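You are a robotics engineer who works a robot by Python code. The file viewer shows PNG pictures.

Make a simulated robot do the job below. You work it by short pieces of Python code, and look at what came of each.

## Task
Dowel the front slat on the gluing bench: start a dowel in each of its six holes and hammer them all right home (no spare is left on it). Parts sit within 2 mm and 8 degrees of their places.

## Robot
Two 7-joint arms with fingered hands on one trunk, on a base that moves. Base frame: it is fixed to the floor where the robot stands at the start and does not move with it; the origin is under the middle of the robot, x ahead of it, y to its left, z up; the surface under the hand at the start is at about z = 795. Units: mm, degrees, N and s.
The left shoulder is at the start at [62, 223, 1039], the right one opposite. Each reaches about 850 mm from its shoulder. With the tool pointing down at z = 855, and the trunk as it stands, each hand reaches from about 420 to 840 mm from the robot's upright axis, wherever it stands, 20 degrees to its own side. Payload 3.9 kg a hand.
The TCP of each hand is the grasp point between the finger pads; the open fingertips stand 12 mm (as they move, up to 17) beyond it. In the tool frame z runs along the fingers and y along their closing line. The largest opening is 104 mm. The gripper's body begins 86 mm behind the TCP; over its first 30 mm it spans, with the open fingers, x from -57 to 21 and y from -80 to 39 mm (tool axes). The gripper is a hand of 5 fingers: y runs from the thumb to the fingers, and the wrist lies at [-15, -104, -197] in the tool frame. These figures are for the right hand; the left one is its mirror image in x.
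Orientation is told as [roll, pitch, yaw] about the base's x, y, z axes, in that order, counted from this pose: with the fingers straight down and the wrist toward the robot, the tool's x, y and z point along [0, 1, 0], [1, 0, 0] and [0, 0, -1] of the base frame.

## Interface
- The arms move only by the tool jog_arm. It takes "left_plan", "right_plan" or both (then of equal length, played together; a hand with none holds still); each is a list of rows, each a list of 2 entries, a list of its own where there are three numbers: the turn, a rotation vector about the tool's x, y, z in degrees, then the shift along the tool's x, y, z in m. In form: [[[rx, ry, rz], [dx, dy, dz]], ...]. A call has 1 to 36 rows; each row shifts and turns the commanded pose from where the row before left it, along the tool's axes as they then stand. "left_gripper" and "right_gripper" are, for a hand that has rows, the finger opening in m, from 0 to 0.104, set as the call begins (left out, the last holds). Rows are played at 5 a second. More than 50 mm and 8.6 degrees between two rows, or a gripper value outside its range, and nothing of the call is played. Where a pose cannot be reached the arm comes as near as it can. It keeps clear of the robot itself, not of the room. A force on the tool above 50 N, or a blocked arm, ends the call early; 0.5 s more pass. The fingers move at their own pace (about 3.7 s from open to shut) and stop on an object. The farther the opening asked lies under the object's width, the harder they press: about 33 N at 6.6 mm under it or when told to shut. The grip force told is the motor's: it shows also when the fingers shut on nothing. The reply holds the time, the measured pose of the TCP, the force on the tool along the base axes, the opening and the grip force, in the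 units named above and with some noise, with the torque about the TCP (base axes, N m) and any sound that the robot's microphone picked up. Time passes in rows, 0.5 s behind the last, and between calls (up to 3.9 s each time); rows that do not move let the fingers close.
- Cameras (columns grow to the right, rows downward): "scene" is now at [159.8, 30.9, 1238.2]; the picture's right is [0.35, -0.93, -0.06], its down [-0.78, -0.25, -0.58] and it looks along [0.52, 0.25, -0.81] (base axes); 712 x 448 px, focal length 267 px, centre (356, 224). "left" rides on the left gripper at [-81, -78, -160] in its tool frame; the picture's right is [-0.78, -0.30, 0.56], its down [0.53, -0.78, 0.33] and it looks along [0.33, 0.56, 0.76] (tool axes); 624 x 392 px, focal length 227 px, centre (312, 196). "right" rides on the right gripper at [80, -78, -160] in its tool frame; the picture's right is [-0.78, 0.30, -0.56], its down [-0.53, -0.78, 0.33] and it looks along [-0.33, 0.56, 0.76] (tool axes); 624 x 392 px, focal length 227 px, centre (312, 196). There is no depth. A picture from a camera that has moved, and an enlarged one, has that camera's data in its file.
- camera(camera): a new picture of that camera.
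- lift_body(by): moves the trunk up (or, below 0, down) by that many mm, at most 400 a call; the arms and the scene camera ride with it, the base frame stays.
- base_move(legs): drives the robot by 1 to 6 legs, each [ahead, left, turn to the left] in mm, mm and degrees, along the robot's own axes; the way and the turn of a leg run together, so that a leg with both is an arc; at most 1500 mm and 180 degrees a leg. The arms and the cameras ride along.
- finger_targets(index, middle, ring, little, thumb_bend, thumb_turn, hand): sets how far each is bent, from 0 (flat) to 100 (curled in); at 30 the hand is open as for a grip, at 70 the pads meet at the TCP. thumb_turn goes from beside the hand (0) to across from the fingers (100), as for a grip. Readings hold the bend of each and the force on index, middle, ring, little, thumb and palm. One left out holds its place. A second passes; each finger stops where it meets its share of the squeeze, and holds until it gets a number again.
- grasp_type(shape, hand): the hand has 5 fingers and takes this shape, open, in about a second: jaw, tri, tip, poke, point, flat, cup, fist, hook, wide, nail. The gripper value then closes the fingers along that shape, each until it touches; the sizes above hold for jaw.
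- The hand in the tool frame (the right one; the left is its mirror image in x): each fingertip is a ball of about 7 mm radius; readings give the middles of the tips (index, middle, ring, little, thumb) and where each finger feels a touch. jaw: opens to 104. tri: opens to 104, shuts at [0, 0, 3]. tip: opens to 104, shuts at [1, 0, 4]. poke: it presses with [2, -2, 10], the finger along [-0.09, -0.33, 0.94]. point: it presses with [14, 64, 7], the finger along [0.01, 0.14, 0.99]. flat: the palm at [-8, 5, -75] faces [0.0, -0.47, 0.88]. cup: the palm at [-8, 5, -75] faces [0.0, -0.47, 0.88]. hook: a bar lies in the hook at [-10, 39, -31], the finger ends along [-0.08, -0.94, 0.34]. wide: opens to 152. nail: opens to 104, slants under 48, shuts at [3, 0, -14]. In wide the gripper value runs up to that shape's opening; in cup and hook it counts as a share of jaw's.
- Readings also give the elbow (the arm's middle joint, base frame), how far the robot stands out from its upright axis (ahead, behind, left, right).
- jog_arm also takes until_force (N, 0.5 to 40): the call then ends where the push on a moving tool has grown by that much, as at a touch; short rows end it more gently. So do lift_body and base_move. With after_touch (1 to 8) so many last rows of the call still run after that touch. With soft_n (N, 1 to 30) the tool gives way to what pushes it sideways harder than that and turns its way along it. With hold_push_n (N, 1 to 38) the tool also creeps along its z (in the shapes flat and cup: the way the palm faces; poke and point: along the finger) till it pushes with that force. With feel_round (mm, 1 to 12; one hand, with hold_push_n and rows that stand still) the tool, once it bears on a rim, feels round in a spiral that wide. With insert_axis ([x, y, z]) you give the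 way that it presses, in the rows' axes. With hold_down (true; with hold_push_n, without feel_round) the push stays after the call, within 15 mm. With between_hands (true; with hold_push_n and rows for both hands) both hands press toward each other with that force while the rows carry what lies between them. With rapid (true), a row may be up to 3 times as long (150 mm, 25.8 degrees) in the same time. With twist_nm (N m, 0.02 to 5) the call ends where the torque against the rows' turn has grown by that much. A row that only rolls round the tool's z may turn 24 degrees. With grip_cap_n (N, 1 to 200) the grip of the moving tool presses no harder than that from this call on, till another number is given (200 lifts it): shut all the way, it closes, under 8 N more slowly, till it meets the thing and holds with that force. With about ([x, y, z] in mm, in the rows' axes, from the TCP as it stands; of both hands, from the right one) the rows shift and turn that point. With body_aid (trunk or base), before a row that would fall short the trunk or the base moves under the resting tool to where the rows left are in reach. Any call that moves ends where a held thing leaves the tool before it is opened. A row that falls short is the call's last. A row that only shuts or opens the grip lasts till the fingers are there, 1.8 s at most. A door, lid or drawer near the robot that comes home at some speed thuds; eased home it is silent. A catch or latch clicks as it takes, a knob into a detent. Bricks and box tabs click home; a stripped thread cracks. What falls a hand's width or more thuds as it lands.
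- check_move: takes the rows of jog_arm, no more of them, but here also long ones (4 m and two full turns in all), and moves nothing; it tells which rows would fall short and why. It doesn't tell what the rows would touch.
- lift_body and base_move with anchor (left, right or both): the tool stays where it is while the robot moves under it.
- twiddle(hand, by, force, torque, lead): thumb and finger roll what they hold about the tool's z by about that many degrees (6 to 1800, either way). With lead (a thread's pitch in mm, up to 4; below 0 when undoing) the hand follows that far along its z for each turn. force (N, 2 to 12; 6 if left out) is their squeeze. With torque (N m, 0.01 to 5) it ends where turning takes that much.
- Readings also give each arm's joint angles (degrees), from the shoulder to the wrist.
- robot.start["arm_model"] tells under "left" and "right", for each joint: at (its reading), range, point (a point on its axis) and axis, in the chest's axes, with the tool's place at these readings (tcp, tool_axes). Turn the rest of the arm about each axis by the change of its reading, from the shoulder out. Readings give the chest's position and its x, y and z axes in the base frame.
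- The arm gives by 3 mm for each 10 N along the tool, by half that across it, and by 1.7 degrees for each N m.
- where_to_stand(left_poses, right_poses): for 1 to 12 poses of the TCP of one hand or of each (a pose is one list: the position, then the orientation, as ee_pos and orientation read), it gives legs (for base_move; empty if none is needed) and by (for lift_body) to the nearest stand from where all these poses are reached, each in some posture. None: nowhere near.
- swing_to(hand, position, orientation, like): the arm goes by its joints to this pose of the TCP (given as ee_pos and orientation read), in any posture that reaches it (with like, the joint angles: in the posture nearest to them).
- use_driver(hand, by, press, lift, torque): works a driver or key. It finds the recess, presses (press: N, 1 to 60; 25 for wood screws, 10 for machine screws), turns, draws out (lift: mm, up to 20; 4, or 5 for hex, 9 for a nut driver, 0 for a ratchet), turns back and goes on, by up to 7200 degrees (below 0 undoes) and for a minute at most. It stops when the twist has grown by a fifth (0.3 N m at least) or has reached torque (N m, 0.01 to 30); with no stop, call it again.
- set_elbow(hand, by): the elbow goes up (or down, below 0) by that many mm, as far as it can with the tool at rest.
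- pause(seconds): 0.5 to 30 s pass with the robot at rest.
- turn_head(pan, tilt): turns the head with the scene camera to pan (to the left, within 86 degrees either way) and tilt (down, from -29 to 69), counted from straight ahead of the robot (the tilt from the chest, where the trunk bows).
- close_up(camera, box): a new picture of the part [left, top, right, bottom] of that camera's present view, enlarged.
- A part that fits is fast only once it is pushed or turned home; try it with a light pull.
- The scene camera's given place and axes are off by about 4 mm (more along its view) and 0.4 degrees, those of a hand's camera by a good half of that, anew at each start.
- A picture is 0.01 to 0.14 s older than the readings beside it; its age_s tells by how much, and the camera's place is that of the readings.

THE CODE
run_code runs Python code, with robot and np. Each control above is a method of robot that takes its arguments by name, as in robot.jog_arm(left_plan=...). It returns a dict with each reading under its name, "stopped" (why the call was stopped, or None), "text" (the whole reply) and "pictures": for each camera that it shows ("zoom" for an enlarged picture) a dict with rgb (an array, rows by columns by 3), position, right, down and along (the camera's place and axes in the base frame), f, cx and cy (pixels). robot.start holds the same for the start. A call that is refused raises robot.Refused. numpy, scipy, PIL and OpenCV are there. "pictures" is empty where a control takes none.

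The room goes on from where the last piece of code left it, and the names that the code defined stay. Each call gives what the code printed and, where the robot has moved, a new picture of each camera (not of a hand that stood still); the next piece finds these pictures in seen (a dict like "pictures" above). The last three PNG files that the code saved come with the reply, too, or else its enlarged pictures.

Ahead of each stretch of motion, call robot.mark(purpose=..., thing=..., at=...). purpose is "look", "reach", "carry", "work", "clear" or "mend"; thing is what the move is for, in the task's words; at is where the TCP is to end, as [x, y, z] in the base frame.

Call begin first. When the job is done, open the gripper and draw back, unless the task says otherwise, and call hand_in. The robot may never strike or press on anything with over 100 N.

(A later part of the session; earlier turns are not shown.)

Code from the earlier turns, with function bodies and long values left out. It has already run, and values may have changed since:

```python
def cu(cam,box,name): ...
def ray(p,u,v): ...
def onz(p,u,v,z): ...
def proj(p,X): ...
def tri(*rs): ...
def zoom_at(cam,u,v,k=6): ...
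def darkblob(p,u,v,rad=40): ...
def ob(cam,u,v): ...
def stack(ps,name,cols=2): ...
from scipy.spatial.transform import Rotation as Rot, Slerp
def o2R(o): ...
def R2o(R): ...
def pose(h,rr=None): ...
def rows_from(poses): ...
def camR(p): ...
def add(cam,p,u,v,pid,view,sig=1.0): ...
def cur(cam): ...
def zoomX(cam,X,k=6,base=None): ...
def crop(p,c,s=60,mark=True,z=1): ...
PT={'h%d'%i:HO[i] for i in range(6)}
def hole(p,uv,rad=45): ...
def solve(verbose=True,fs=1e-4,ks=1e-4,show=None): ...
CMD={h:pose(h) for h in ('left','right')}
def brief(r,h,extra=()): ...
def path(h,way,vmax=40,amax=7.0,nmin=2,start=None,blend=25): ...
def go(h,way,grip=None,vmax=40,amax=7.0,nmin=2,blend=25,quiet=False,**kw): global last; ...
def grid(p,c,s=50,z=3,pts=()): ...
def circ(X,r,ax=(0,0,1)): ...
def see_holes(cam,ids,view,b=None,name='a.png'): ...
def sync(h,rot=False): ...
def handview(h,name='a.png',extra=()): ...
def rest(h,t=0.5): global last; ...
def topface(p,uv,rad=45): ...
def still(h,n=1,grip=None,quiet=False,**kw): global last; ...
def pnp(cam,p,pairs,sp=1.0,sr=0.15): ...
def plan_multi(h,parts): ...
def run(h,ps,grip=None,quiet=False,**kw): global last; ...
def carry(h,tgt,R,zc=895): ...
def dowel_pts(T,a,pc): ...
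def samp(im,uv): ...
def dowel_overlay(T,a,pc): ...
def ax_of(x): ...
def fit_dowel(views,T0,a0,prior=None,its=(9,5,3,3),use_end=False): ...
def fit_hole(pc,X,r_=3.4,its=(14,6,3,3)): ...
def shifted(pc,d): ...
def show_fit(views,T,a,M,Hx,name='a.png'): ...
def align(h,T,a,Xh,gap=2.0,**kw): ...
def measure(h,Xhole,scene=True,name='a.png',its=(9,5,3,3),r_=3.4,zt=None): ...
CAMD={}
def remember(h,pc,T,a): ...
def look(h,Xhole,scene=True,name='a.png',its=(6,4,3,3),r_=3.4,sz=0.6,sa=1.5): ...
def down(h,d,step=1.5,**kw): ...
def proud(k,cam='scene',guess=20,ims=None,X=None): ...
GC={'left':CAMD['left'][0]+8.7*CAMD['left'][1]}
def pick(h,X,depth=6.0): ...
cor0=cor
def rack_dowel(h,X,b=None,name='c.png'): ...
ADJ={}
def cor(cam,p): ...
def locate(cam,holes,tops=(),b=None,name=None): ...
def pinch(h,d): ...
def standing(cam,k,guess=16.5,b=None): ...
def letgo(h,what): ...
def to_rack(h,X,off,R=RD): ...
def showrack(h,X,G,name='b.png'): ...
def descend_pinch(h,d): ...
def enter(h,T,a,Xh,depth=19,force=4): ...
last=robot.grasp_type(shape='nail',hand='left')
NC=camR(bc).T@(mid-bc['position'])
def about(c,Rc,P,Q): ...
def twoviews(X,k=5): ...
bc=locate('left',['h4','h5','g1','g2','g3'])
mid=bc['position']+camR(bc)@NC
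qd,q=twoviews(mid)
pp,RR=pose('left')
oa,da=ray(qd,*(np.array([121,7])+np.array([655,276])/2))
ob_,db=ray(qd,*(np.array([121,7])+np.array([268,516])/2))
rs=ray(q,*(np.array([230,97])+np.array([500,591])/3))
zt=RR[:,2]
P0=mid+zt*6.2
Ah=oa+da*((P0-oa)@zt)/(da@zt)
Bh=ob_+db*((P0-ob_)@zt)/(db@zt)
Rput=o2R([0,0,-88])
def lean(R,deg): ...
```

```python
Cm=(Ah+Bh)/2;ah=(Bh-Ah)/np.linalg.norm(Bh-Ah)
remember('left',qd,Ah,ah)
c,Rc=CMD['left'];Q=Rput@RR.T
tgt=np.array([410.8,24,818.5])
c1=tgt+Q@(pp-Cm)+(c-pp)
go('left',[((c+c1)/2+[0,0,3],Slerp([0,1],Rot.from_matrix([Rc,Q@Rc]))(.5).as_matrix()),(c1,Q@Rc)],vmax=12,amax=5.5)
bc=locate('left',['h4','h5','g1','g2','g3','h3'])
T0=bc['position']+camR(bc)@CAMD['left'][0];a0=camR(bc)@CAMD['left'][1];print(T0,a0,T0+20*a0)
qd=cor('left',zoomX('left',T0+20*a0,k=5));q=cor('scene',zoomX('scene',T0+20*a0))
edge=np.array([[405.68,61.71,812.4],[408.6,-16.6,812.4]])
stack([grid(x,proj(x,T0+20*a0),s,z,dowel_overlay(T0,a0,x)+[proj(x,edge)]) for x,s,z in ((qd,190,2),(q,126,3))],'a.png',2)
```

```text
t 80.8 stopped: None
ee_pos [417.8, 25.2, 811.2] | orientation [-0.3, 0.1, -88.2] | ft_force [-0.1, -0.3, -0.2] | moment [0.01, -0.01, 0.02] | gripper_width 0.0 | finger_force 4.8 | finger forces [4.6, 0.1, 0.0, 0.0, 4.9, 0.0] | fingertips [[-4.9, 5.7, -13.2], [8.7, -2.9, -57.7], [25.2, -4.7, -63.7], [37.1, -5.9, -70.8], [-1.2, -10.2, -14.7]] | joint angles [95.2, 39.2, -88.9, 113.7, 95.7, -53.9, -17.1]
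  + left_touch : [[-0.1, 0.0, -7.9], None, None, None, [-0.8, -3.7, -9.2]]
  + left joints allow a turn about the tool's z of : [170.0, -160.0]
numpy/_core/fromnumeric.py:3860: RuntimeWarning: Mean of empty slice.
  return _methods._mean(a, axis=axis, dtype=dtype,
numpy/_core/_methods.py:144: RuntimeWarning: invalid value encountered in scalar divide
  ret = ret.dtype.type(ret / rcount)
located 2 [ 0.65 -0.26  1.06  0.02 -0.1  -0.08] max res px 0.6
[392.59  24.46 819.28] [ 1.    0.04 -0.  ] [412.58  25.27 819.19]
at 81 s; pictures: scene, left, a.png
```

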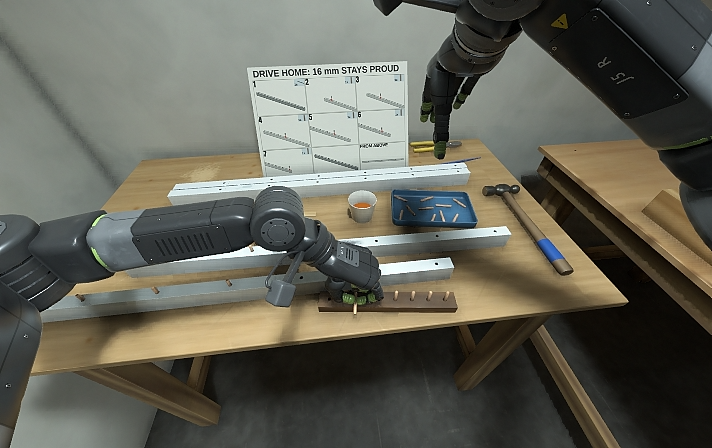

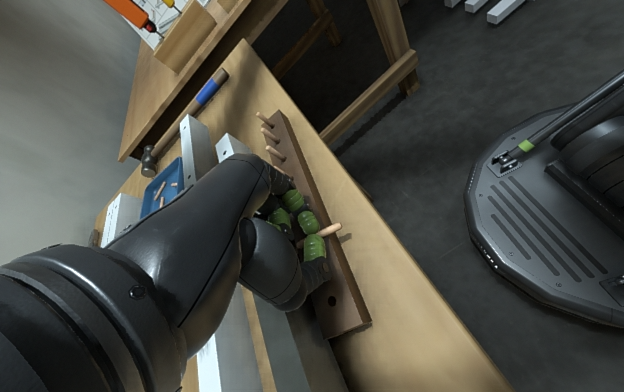

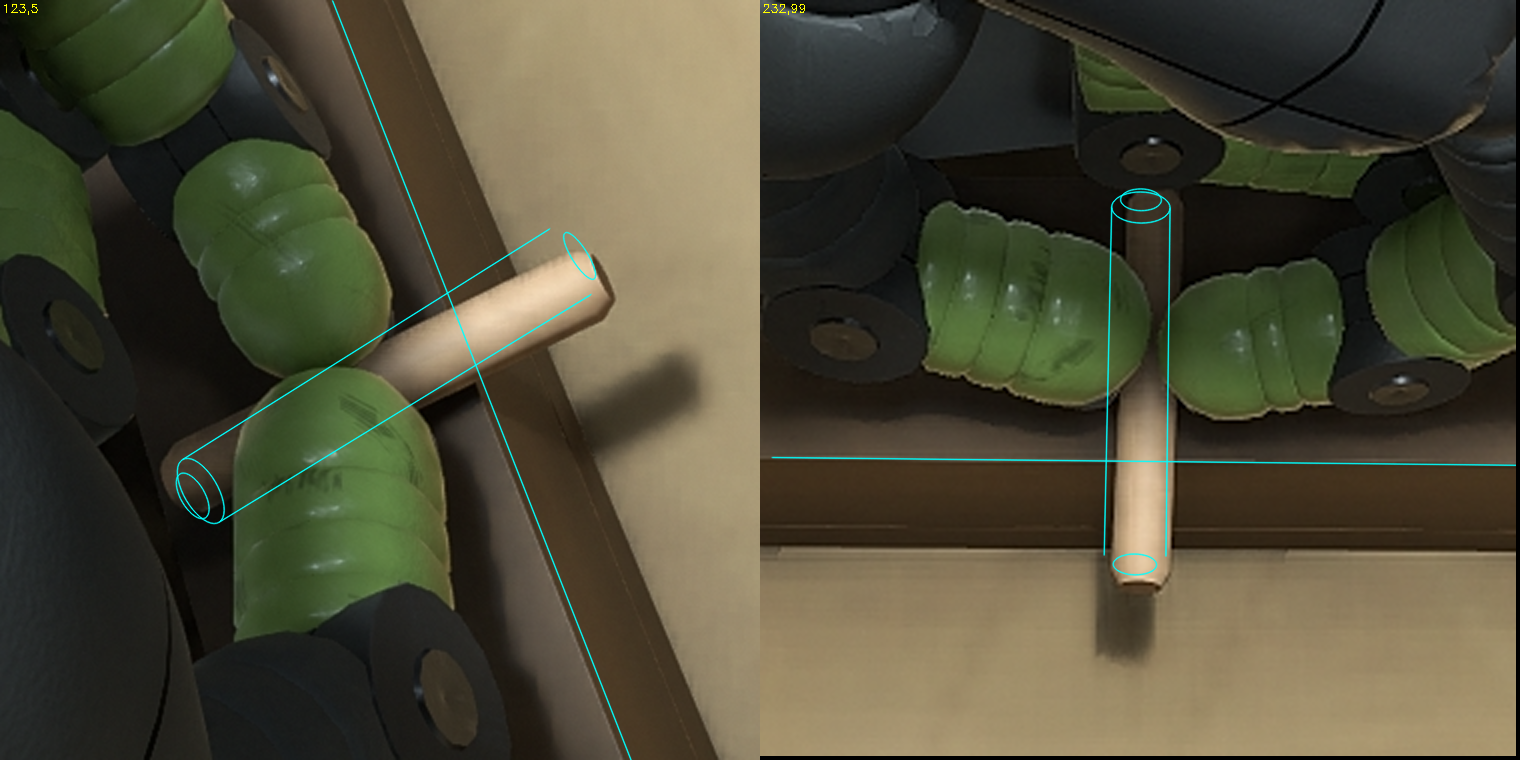

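```python
c,Rc=CMD['left']
run('left',[(c,Rc),(c+[-1.2,0,-1.5],Rc),(c+[-1.4,0,-2.8],Rc),(c+[-1.4,0,-3.9],Rc)],until_force=2.5)
still('left',1,grip=12)
qd=cor('left',zoomX('left',T0+20*a0,k=5));q=cor('scene',zoomX('scene',T0+20*a0))
stack([grid(x,proj(x,T0+20*a0),s,z,[proj(x,edge)]) for x,s,z in ((qd,190,2),(q,126,3))],'a.png',2)
```

```text
t 82.3 stopped: stopped in row 3 (left hand): the force on the tool changed by as much as was asked; the commanded pose now lies on the row's line, as far along as the tool got
ee_pos [416.4, 23.2, 808.5] | orientation [-0.3, 0.1, -88.2] | ft_force [-0.2, 0.5, 0.8] | moment [-0.04, 0.02, 0.0] | gripper_width 0.0 | finger_force 5.5 | finger forces [5.3, 0.1, 0.1, 0.0, 5.9, 0.0] | fingertips [[-4.9, 5.7, -13.2], [8.7, -2.9, -57.7], [25.2, -4.7, -63.7], [37.1, -5.9, -70.8], [-1.2, -10.2, -14.7]] | joint angles [94.9, 39.0, -89.2, 113.9, 95.0, -53.5, -16.6]
  + left_touch : [[0.4, -0.5, -8.9], None, None, None, [-0.6, -4.0, -8.7]]
  + left joints allow a turn about the tool's z of : [170.0, -160.0]
  + stopped in row 3 (left hand) : the force on the tool changed by as much as was asked; the commanded pose now lies on the row's line, as far along as the tool got
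t 83.8 stopped: None
ee_pos [416.4, 23.3, 808.2] | orientation [-0.3, 0.1, -88.2] | ft_force [0.1, -0.5, 0.1] | moment [0.01, 0.01, 0.02] | gripper_width 13.0 | finger_force 0.2 | finger forces [0.2, 0.0, 0.1, 0.0, 0.0, 0.0] | fingertips [[-3.0, 13.6, -12.7], [8.3, -3.0, -49.0], [25.4, -6.0, -58.0], [36.0, -9.3, -63.2], [-2.1, -13.6, -15.4]] | joint angles [94.8, 39.0, -89.2, 113.9, 95.0, -53.5, -16.6]
  + left_mean force : [-0.01, -0.08, 0.29]
  + right_mean force : [0.08, 0.12, -0.04]
  + left joints allow a turn about the tool's z of : [170.0, -160.0]
at 84 s; pictures: scene, left, a.png
```

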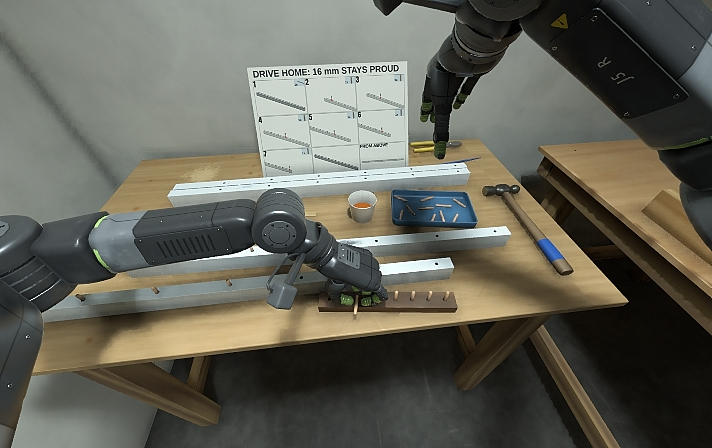

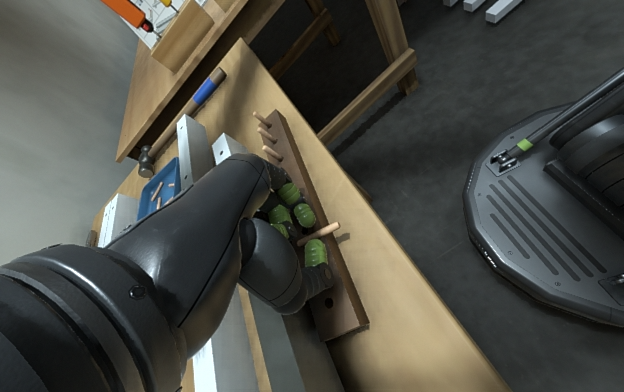

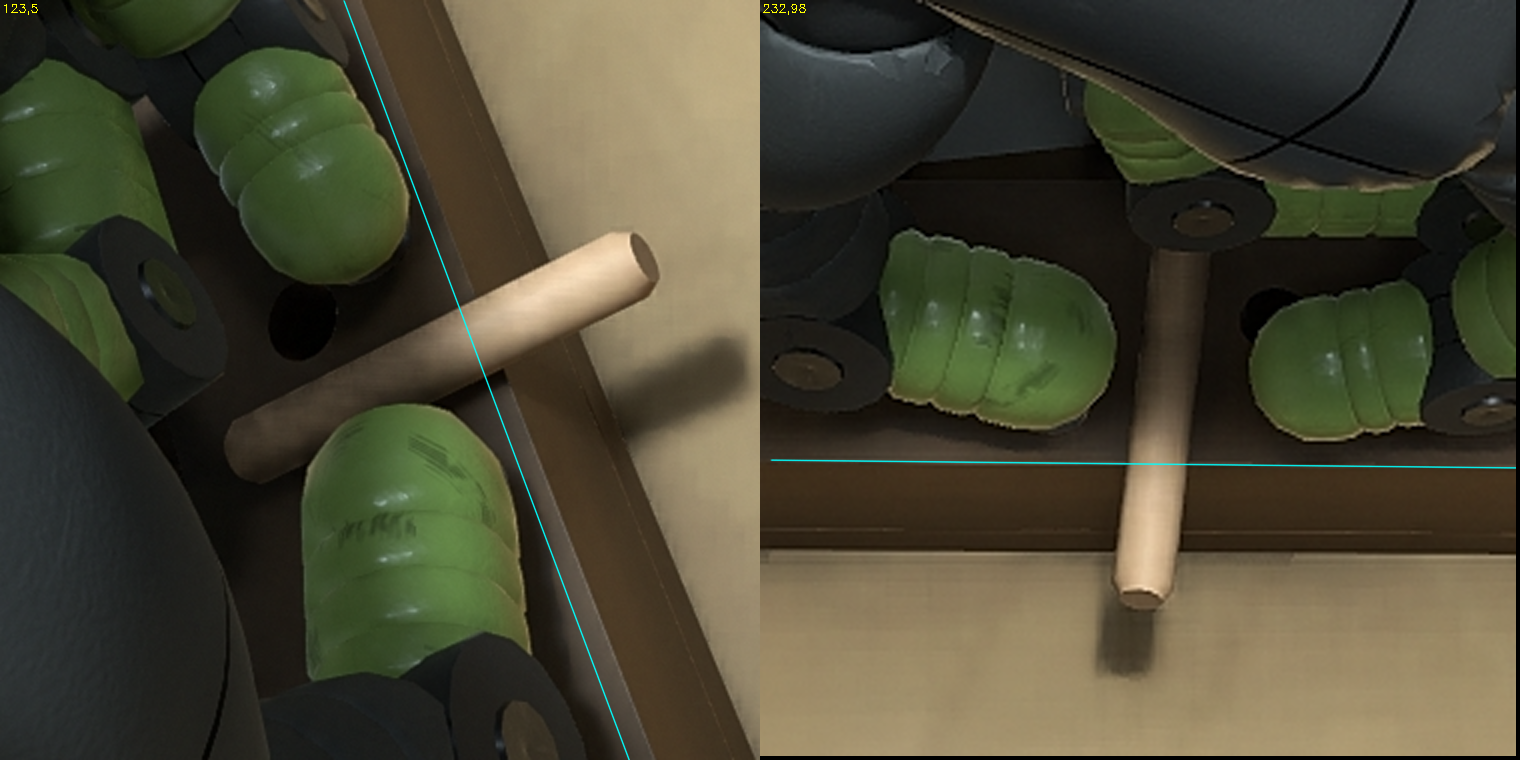

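```python
o=np.array([232,98])
FA=onz(q,*(o+np.array([381,599])/3),815.4);F2=onz(q,*(o+np.array([421,255])/3),815.4);u=(F2-FA)/np.linalg.norm(F2-FA);print(FA,u)
yawg=np.degrees(np.arctan2(u[1],u[0]))-90;LN=38
Rg0=o2R([0,0,yawg]);Rg=lean(Rg0,-LN)
if Rg[0,2]<0: Rg=lean(Rg0,LN)
Gt=np.array([-2.5,1.2,2.5])
PG=FA+6.0*u
tcp=PG-Rg@Gt
c,Rc=CMD['left']
Rm=Slerp([0,1],Rot.from_matrix([Rc,Rg]))(.4).as_matrix()
w1=[(c+[0,0,22],Rc),(np.array([405,22,858.]),Rm)];w2=[(tcp+[-2,0,24],Rg)]
ps=plan_multi('left',[(w1,dict(vmax=16,amax=5,blend=10)),(w2,dict(vmax=8,amax=2.5)),([(tcp,Rg)],dict(vmax=10))])
print(len(ps),robot.check_move(left_plan=rows_from(ps))['text'])
```

```text
[391.27  23.74 815.4 ] [ 1.   -0.05 -0.  ]
22 every row is in reach
left fingertips at the last pose, as now bent (base frame): [[386.0, 11.0, 827.0], [374.0, 29.0, 862.0], [382.0, 32.0, 880.0], [387.0, 34.0, 891.0], [387.0, 39.0, 829.0]]
at 84 s; pictures: scene
```

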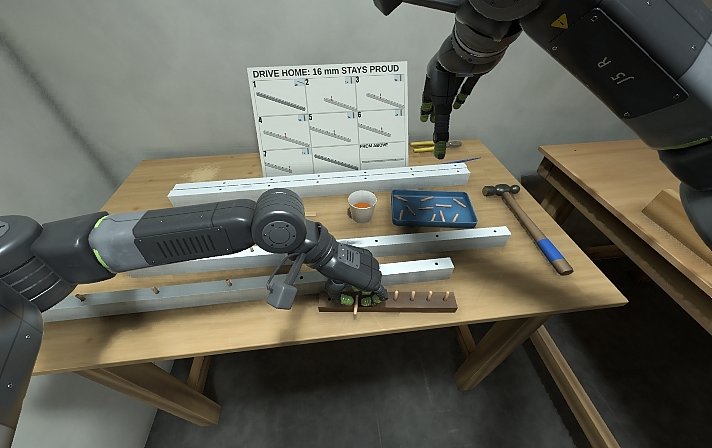

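```python
robot.mark(purpose='mend',thing='fallen dowel, gripped anew by its end',at=[float(x) for x in tcp])
go('left',w1,vmax=16,amax=5,blend=10,quiet=True);print(last['left_finger forces'],pose('left')[0])
assert max(last['left_finger forces'])<0.6
last=robot.grasp_type(shape='tip',hand='left')
go('left',[(np.array([399,23,854.]),Rg)]+w2,grip=15,vmax=8,amax=2.8,blend=5)
bs=locate('scene',['h5','g1','g2','g3'])
bc=locate('left',['h4','h5','g1','g2','g3','h3']) if False else cor('left',cur('left'))
G=bc['position']+camR(bc)@GC['left'];print(G,PG-G)
qd=cor('left',zoomX('left',(G+PG)/2,k=5));q=cor('scene',zoomX('scene',(G+PG)/2))
stack([grid(x,proj(x,(G+PG)/2),s,z,dowel_overlay(FA,u,x)+[proj(x,edge),proj(x,G)]) for x,s,z in ((qd,190,2),(q,126,3))],'a.png',2)
```

```text
[0.1, 0.0, 0.0, 0.0, 0.0, 0.0] [404.4  22.6 857.9]
t 89.1 stopped: None
ee_pos [396.5, 25.2, 841.9] | orientation [37.9, 0.1, -93.3] | ft_force [0.4, 0.1, 0.2] | moment [-0.01, -0.01, 0.04] | gripper_width 15.3 | finger_force 0.1 | finger forces [0.1, 0.0, 0.0, 0.0, 0.1, 0.1] | fingertips [[-1.4, 14.1, 4.1], [8.9, -3.1, -46.7], [24.2, -6.7, -54.9], [36.9, -7.7, -60.9], [0.0, -16.4, 3.4]] | joint angles [94.7, 44.3, -91.3, 141.6, 42.8, -55.7, 3.8]
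  + left joints allow a turn about the tool's z of : [210.0, -10.0]
located 4 [ 0.06  0.04  0.1   0.01 -0.    0.01] max res px 0.2
[396.81  23.88 839.23] [  0.45  -0.47 -23.83]
at 89 s; pictures: scene, left, a.png
```

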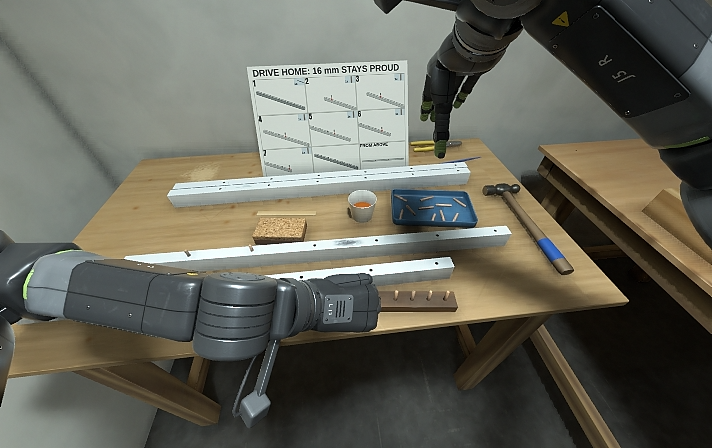

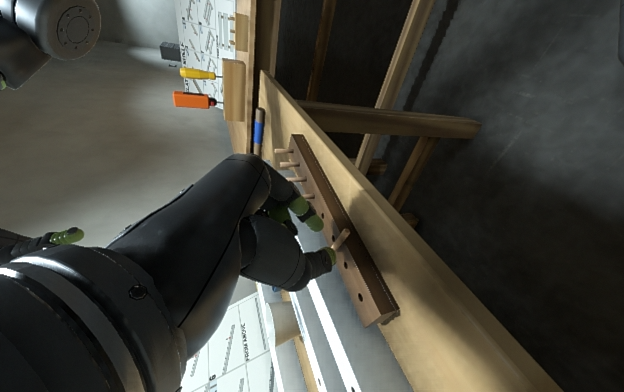

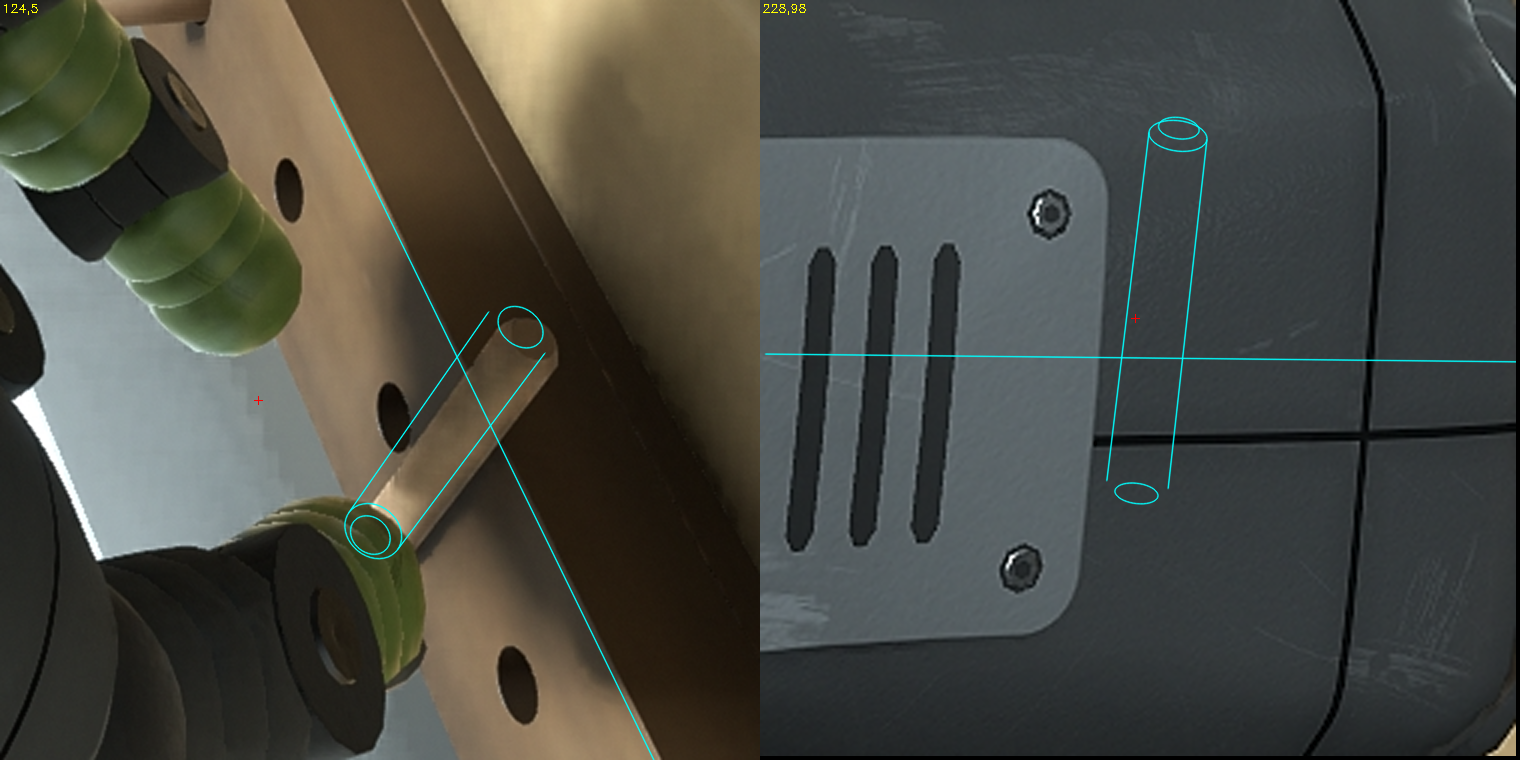

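```python
rdir=np.array([.0373,-.9993,0]);RH=[np.array([422.8,41.64,812.36])+(i-1)*30*rdir for i in range(8)]
def locate_rack(cam,ids,extra=(),sp=1.2):
    b=cur(cam);ADJ.pop(cam,None);pairs=list(extra);ims=[]
    for i in ids:
        pz=zoomX(cam,RH[i],base=b);uv=proj(cor0(cam,pz),RH[i]);c,n=hole(pz,uv,35);pairs.append((pz,c,RH[i]));ims.append(grid(pz,c,50,2,[c]))
    x,r_=pnp(cam,b,pairs,sp=sp,sr=0.1);ADJ[cam]=(b['position'].copy(),x);print(x,r_);stack(ims,'b.png',4)
    return cor(cam,b)
bc=locate_rack('left',[0,1,3],[(qd,np.array([124,5])+np.array([530,339])/2,FA)])
G=bc['position']+camR(bc)@GC['left'];print(G,PG-G)
```

```text
[-0.07 -1.13  0.63  0.03 -0.01  0.09] [ 1.35 -0.56 -0.98  0.09 -0.45  0.28  0.26  0.03]
[396.72  22.65 839.94] [  0.54   0.76 -24.54]
at 89 s; pictures: b.png
```

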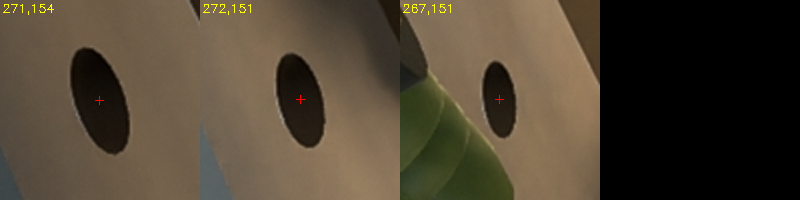

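```python
c,Rc=CMD['left'];d=np.array([0.0,0.9,-23.2])
run('left',[(c,Rc)]+[(c+d*[1,1,f],Rc) for f in (.2,.4,.6,.75,.88,1)],until_force=2.5)
bc=locate_rack('left',[0,3]) if False else None
ADJ.pop('left',None);b=cur('left');bc=cor('left',b);G=bc['position']+camR(bc)@GC['left'];print(G,PG-G)
qd=cor('left',zoomX('left',G,k=5))
stack([grid(qd,proj(qd,G),190,3,[proj(qd,G),proj(qd,np.array([G-14*Rc[:,1],G+14*Rc[:,1]])+Rc@[-.7,0,1.3])])],'a.png',1)
```

```text
t 91.0 stopped: stopped in row 6 (left hand): the force on the tool changed by as much as was asked; the commanded pose now lies on the row's line, as far along as the tool got
ee_pos [396.4, 25.5, 821.0] | orientation [37.9, 0.2, -93.3] | ft_force [0.0, 0.3, -0.4] | moment [0.02, -0.02, -0.01] | gripper_width 14.5 | finger_force 0.0 | finger forces [0.0, 0.1, 0.0, 0.0, 0.0, 0.0] | fingertips [[-1.4, 14.1, 4.1], [8.9, -3.1, -46.7], [24.2, -6.7, -54.9], [36.9, -7.7, -60.9], [0.6, -14.8, 3.5]] | joint angles [90.9, 44.3, -92.8, 141.1, 37.9, -55.0, 3.9]
  + left joints allow a turn about the tool's z of : [200.0, -10.0]
  + stopped in row 6 (left hand) : the force on the tool changed by as much as was asked; the commanded pose now lies on the row's line, as far along as the tool got
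[395.39  23.99 817.37] [ 1.87 -0.58 -1.97]
at 91 s; pictures: scene, left, a.png
```

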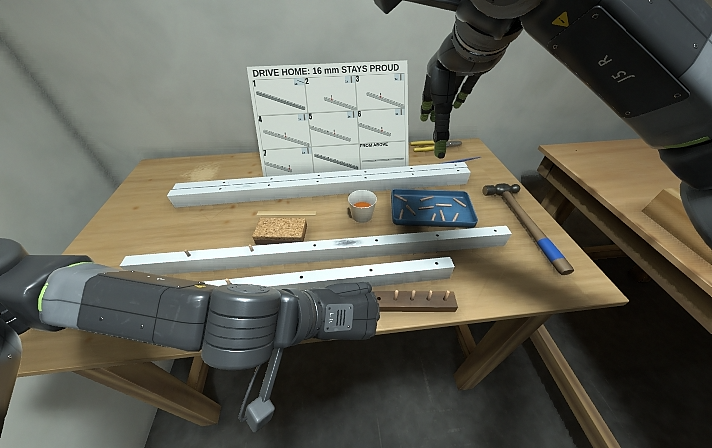

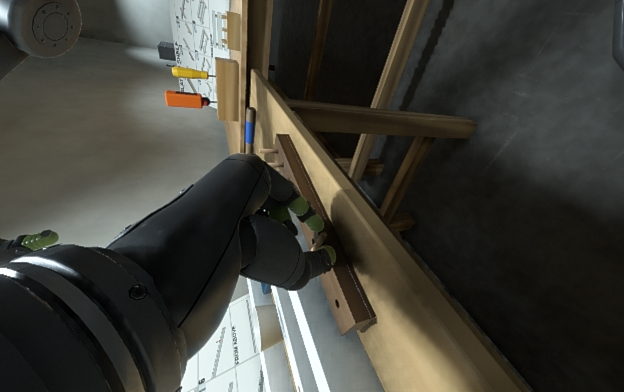

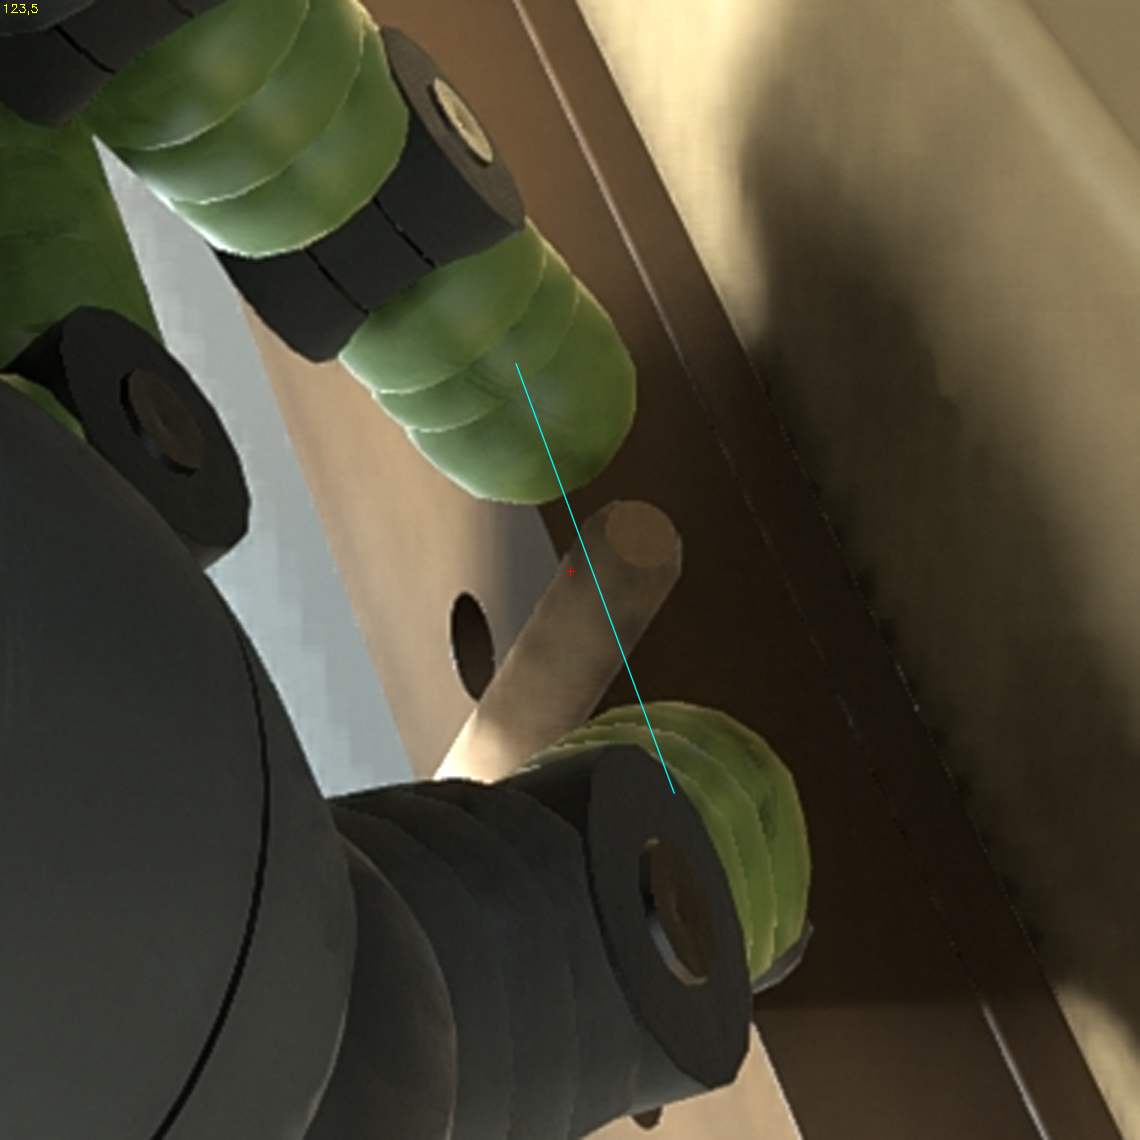

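```python
c,Rc=CMD['left']
run('left',[(c,Rc)]+[(c+[0,0,-1.0],Rc)]*7,grip=0,grip_cap_n=7.5)
b=cur('left');bc=cor('left',b);G=bc['position']+camR(bc)@GC['left']
qd=cor('left',zoomX('left',G,k=5))
stack([grid(qd,proj(qd,G),190,3,[proj(qd,G)])],'a.png',1)
```

```text
t 93.5 stopped: None
ee_pos [396.5, 25.1, 820.3] | orientation [38.0, 0.2, -93.3] | ft_force [-1.0, 0.2, -0.1] | moment [0.03, 0.0, 0.0] | gripper_width 0.9 | finger_force 7.3 | finger forces [7.2, 0.0, 0.0, 0.1, 7.3, 0.1] | fingertips [[-2.0, 8.0, 4.0], [9.2, -1.9, -59.3], [25.7, -6.3, -64.6], [36.5, -6.2, -70.4], [0.0, -8.3, 3.5]] | joint angles [90.8, 44.4, -92.9, 141.0, 37.7, -54.9, 3.9]
  + left_mean force : [0.03, 0.3, -0.19]
  + left_touch : [[-1.3, 3.0, 3.2], None, None, None, [-1.5, -1.8, 2.8]]
  + right_mean force : [-0.14, -0.25, 0.09]
  + left joints allow a turn about the tool's z of : [200.0, -10.0]
at 93 s; pictures: scene, left, a.png
```

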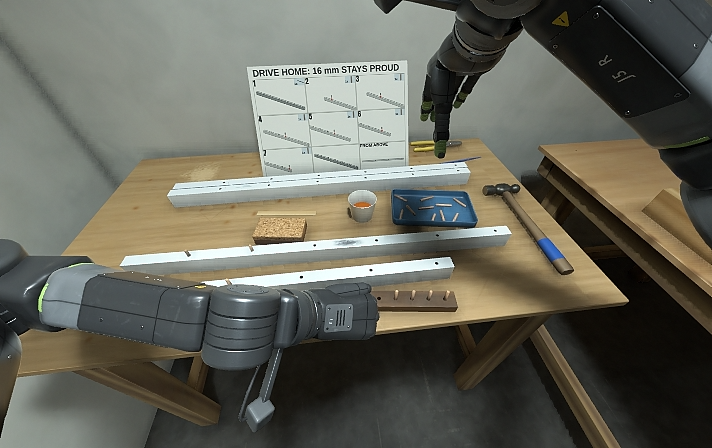

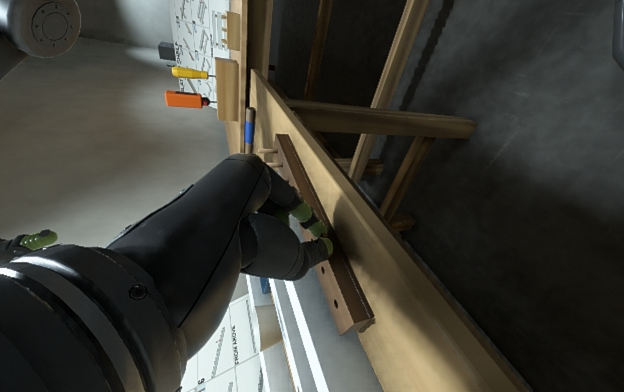

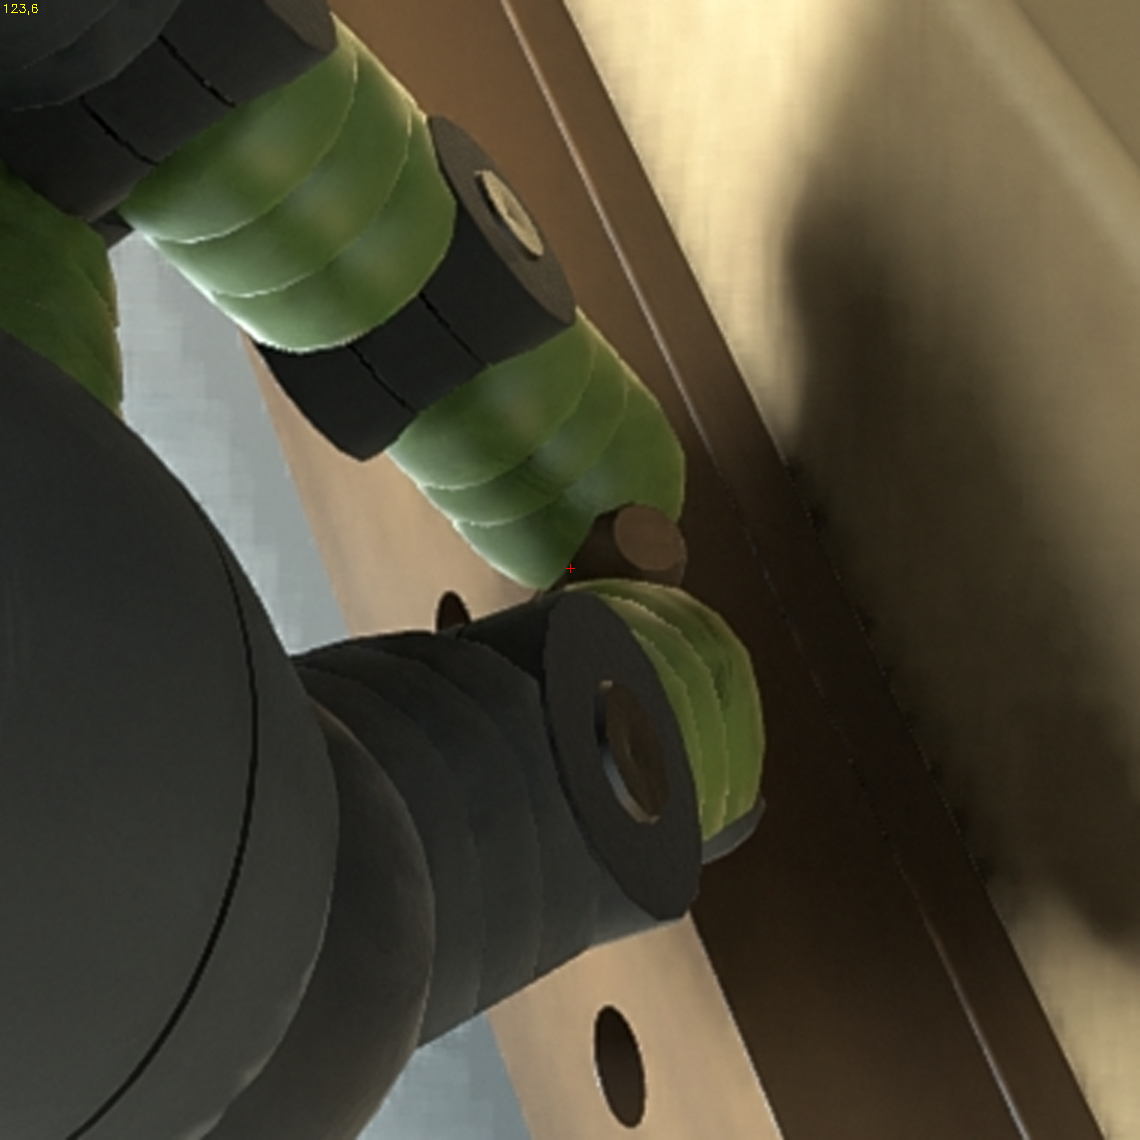

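```python
c,Rc=CMD['left'];pp,RR=pose('left')
oa,da=ray(qd,*(np.array([123,6])+np.array([647,539])/3));Gz=G+RR@[-.7,0,1.3]
A_=oa+da*((Gz-6.3*u-oa)@da);print(A_,A_-Gz)
remember('left',qd,A_,u)
dt=RR.T@u;h3=PT['h3']
Ri=o2R([-52,0,0]);Ri=Rot.align_vectors([[0,0,-1]],[Ri@dt])[0].as_matrix()@Ri
tcp=h3+[0,0,10+33.5]-Ri@np.array([-2.5,1,3])
robot.mark(purpose='carry',thing='recovered dowel to the fourth hole of the front slat',at=[float(tcp[0]),float(tcp[1]),856])
sl=Slerp([0,1],Rot.from_matrix([Rc,Ri]))
ps=[(c,Rc),(c+[0,0,4],Rc),(c+[0,0,12],Rc)]
ps+=path('left',[(c+[4,3,48],sl(.1).as_matrix()),(np.array([425,70,895.]),sl(.5).as_matrix()),(tcp+[0,0,10],sl(.97).as_matrix()),(tcp,Ri)],start=ps[-1],vmax=18,amax=7,blend=20)[1:]
print(len(ps));ck=robot.check_move(left_plan=rows_from(ps))['text'];print(ck);assert ck.startswith('every')
run('left',ps,grip=0,grip_cap_n=11)
bs=locate('scene',['h3','h4','h5','g1','g2','g3'])
bc=locate('left',['h4','h5','g0','g1'])
T0=bc['position']+camR(bc)@CAMD['left'][0];a0=camR(bc)@CAMD['left'][1];print(T0,a0,T0+40*a0-h3)
qd=cor('left',zoomX('left',T0+20*a0));q=cor('scene',zoomX('scene',T0+20*a0))
stack([grid(x,proj(x,T0+20*a0),s,z,dowel_overlay(T0,a0,x)+[proj(x,circ(h3,3.4))]) for x,s,z in ((qd,190,2),(q,95,4))],'a.png',2)
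```

```text
[389.85  27.23 815.27] [-5.79  2.04 -0.85]
22
every row is in reach
left fingertips at the last pose, as now bent (base frame): [[457.0, 127.0, 877.0], [447.0, 184.0, 907.0], [443.0, 198.0, 898.0], [443.0, 209.0, 891.0], [441.0, 129.0, 876.0]]
t 98.1 stopped: None
ee_pos [449.2, 130.3, 877.7] | orientation [-52.2, -0.4, 0.2] | ft_force [0.2, 0.3, 0.3] | moment [0.01, -0.03, 0.02] | gripper_width 1.7 | finger_force 11.5 | finger forces [11.1, 0.0, 0.1, 0.0, 11.1, 0.1] | fingertips [[-0.4, 6.4, 4.1], [9.2, -1.9, -59.3], [24.9, -4.0, -66.0], [36.5, -6.2, -70.4], [0.0, -8.3, 3.5]] | joint angles [71.4, 75.1, -69.4, 132.3, 61.8, -29.6, 84.9]
  + left_touch : [[-0.8, 1.8, 3.0], None, None, None, [-1.2, -3.2, 3.1]]
  + left joints allow a turn about the tool's z of : [10.0, -160.0]
located 5 [ 0.07  0.08  0.1   0.01 -0.    0.01] max res px 0.2
located 3 [ 0.28  0.78 -0.41 -0.   -0.01  0.02] max res px 0.7
[447.56 126.66 883.2 ] [ 0.01 -0.   -1.  ] [-3.14 -0.56  9.23]
at 98 s; pictures: scene, left, a.png
```

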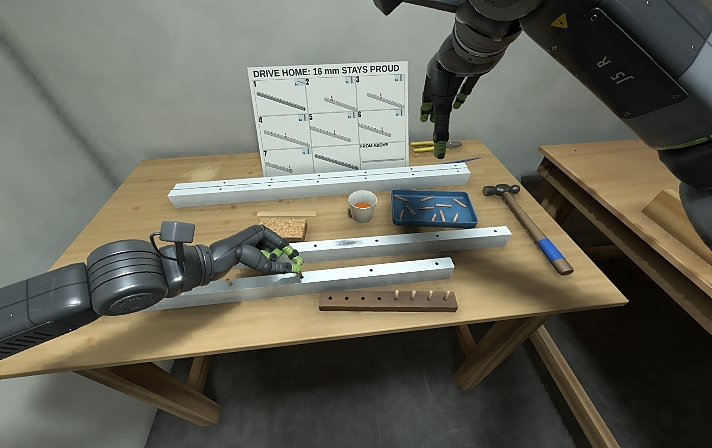

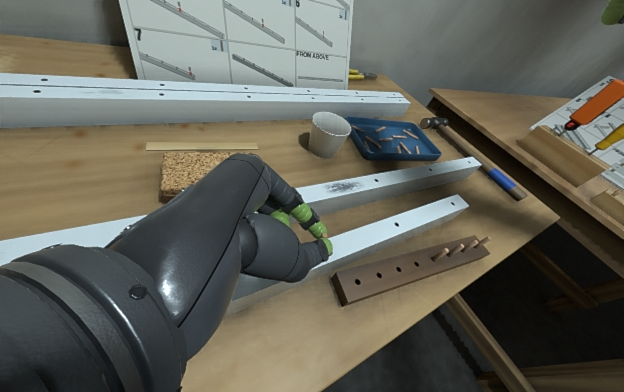

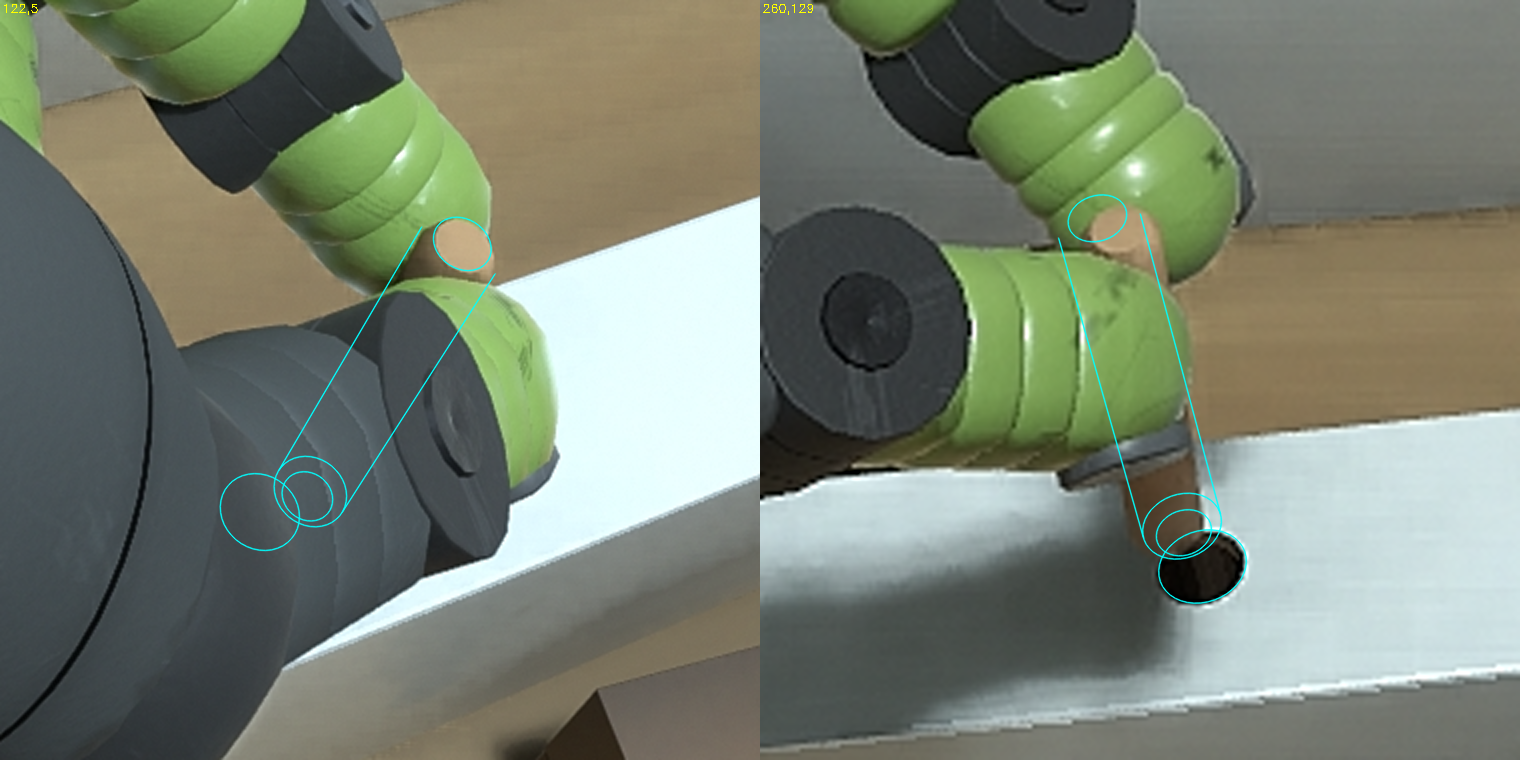

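```python
o=np.array([260,129])
T0,e=tri(ray(q,*(o+np.array([361,229])/4)),ray(qd,*(np.array([122,5])+np.array([465,245])/2)));print(T0,e)
ob_,db=ray(q,*(o+np.array([405,527])/4));w=ob_-T0;bq=w@db;t=-bq+np.sqrt(bq*bq-(w@w-39.1**2));B0=ob_+t*db;a0=(B0-T0)/39.1;print(B0,a0)
T,a,M,sd=fit_dowel([qd,q],T0,a0,prior=lambda T,a:np.array([*((T-T0)/.5),*((a-a0)*40/1.0)]),its=(3,3,2),use_end=True)
Xh,n,_=fit_hole(q,h3,its=(4,3,3));print(Xh,n,'end-hole',T+40*a-Xh,np.degrees(a[:2]),sd)
show_fit([qd,q],T,a,M,Xh)
```

```text
[448.39 125.41 881.05] [np.float64(0.1), np.float64(0.1)]
[448.97 128.36 842.06] [ 0.01  0.08 -1.  ]
[450.75 127.15 833.97] 33 end-hole [-1.44  1.3   7.2 ] [1.35 4.26] [0.11 0.08 0.17 0.15 0.17]
at 98 s; pictures: a.png
```

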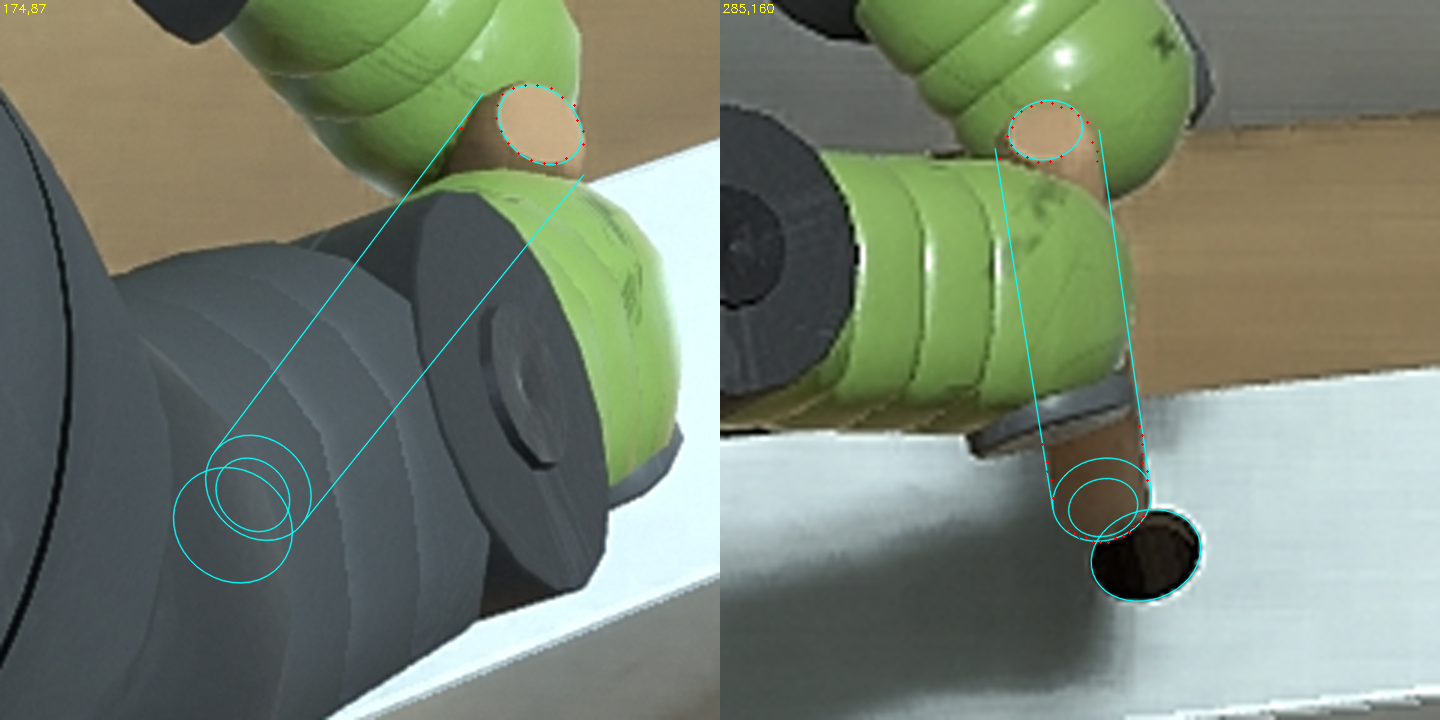

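```python
remember('left',qd,T,a)
align('left',T,a,Xh,gap=2.5,vmax=8)
def look2(h,Xhole,sh,lh):
    locate('scene',sh);bc=locate(h,lh)
    T0=bc['position']+camR(bc)@CAMD[h][0];a0=camR(bc)@CAMD[h][1]
    qd=cor(h,zoomX(h,T0+20*a0));q=cor('scene',zoomX('scene',T0+20*a0))
    T,a,M,sd=fit_dowel([qd,q],T0,a0,prior=lambda T,a:np.array([*((T-T0)/.6),*((a-a0)*40/1.0)]),its=(5,3,3,2),use_end=True)
    Xh,n,_=fit_hole(q,Xhole,its=(3,3));print(Xh,n,'end-hole',T+40*a-Xh,np.degrees(a[:2]),T-T0)
    show_fit([qd,q],T,a,M,Xh);return qd,T,a,Xh
qd,T,a,Xh=look2('left',Xh,['h4','h5','g1','g2','g3'],['h4','h5','g1','g2'])
```

```text
t 99.4 stopped: None
ee_pos [452.1, 133.4, 873.1] | orientation [-56.3, 1.0, 0.0] | ft_force [0.4, 0.3, 0.2] | moment [-0.02, 0.01, 0.02] | gripper_width 1.7 | finger_force 11.3 | finger forces [11.0, 0.1, 0.0, 0.0, 11.1, 0.0] | fingertips [[-0.4, 6.4, 4.1], [9.2, -1.9, -59.3], [24.9, -4.0, -66.0], [36.5, -6.2, -70.4], [0.0, -8.3, 3.5]] | joint angles [69.7, 75.5, -70.3, 130.1, 65.6, -24.4, 82.5]
  + left_touch : [[-0.7, 3.1, 2.9], None, None, None, [-0.8, -2.6, 3.2]]
  + left joints allow a turn about the tool's z of : [10.0, -160.0]
located 5 [0.11 0.02 0.09 0.01 0.   0.01] max res px 0.2
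located 4 [ 0.22  1.49 -0.59  0.03 -0.1  -0.02] max res px 0.4
[450.76 127.14 833.97] 30 end-hole [0.41 1.2  3.2 ] [-0.6   0.38] [-0.35  0.52  0.73]
at 99 s; pictures: scene, left, a.png
```

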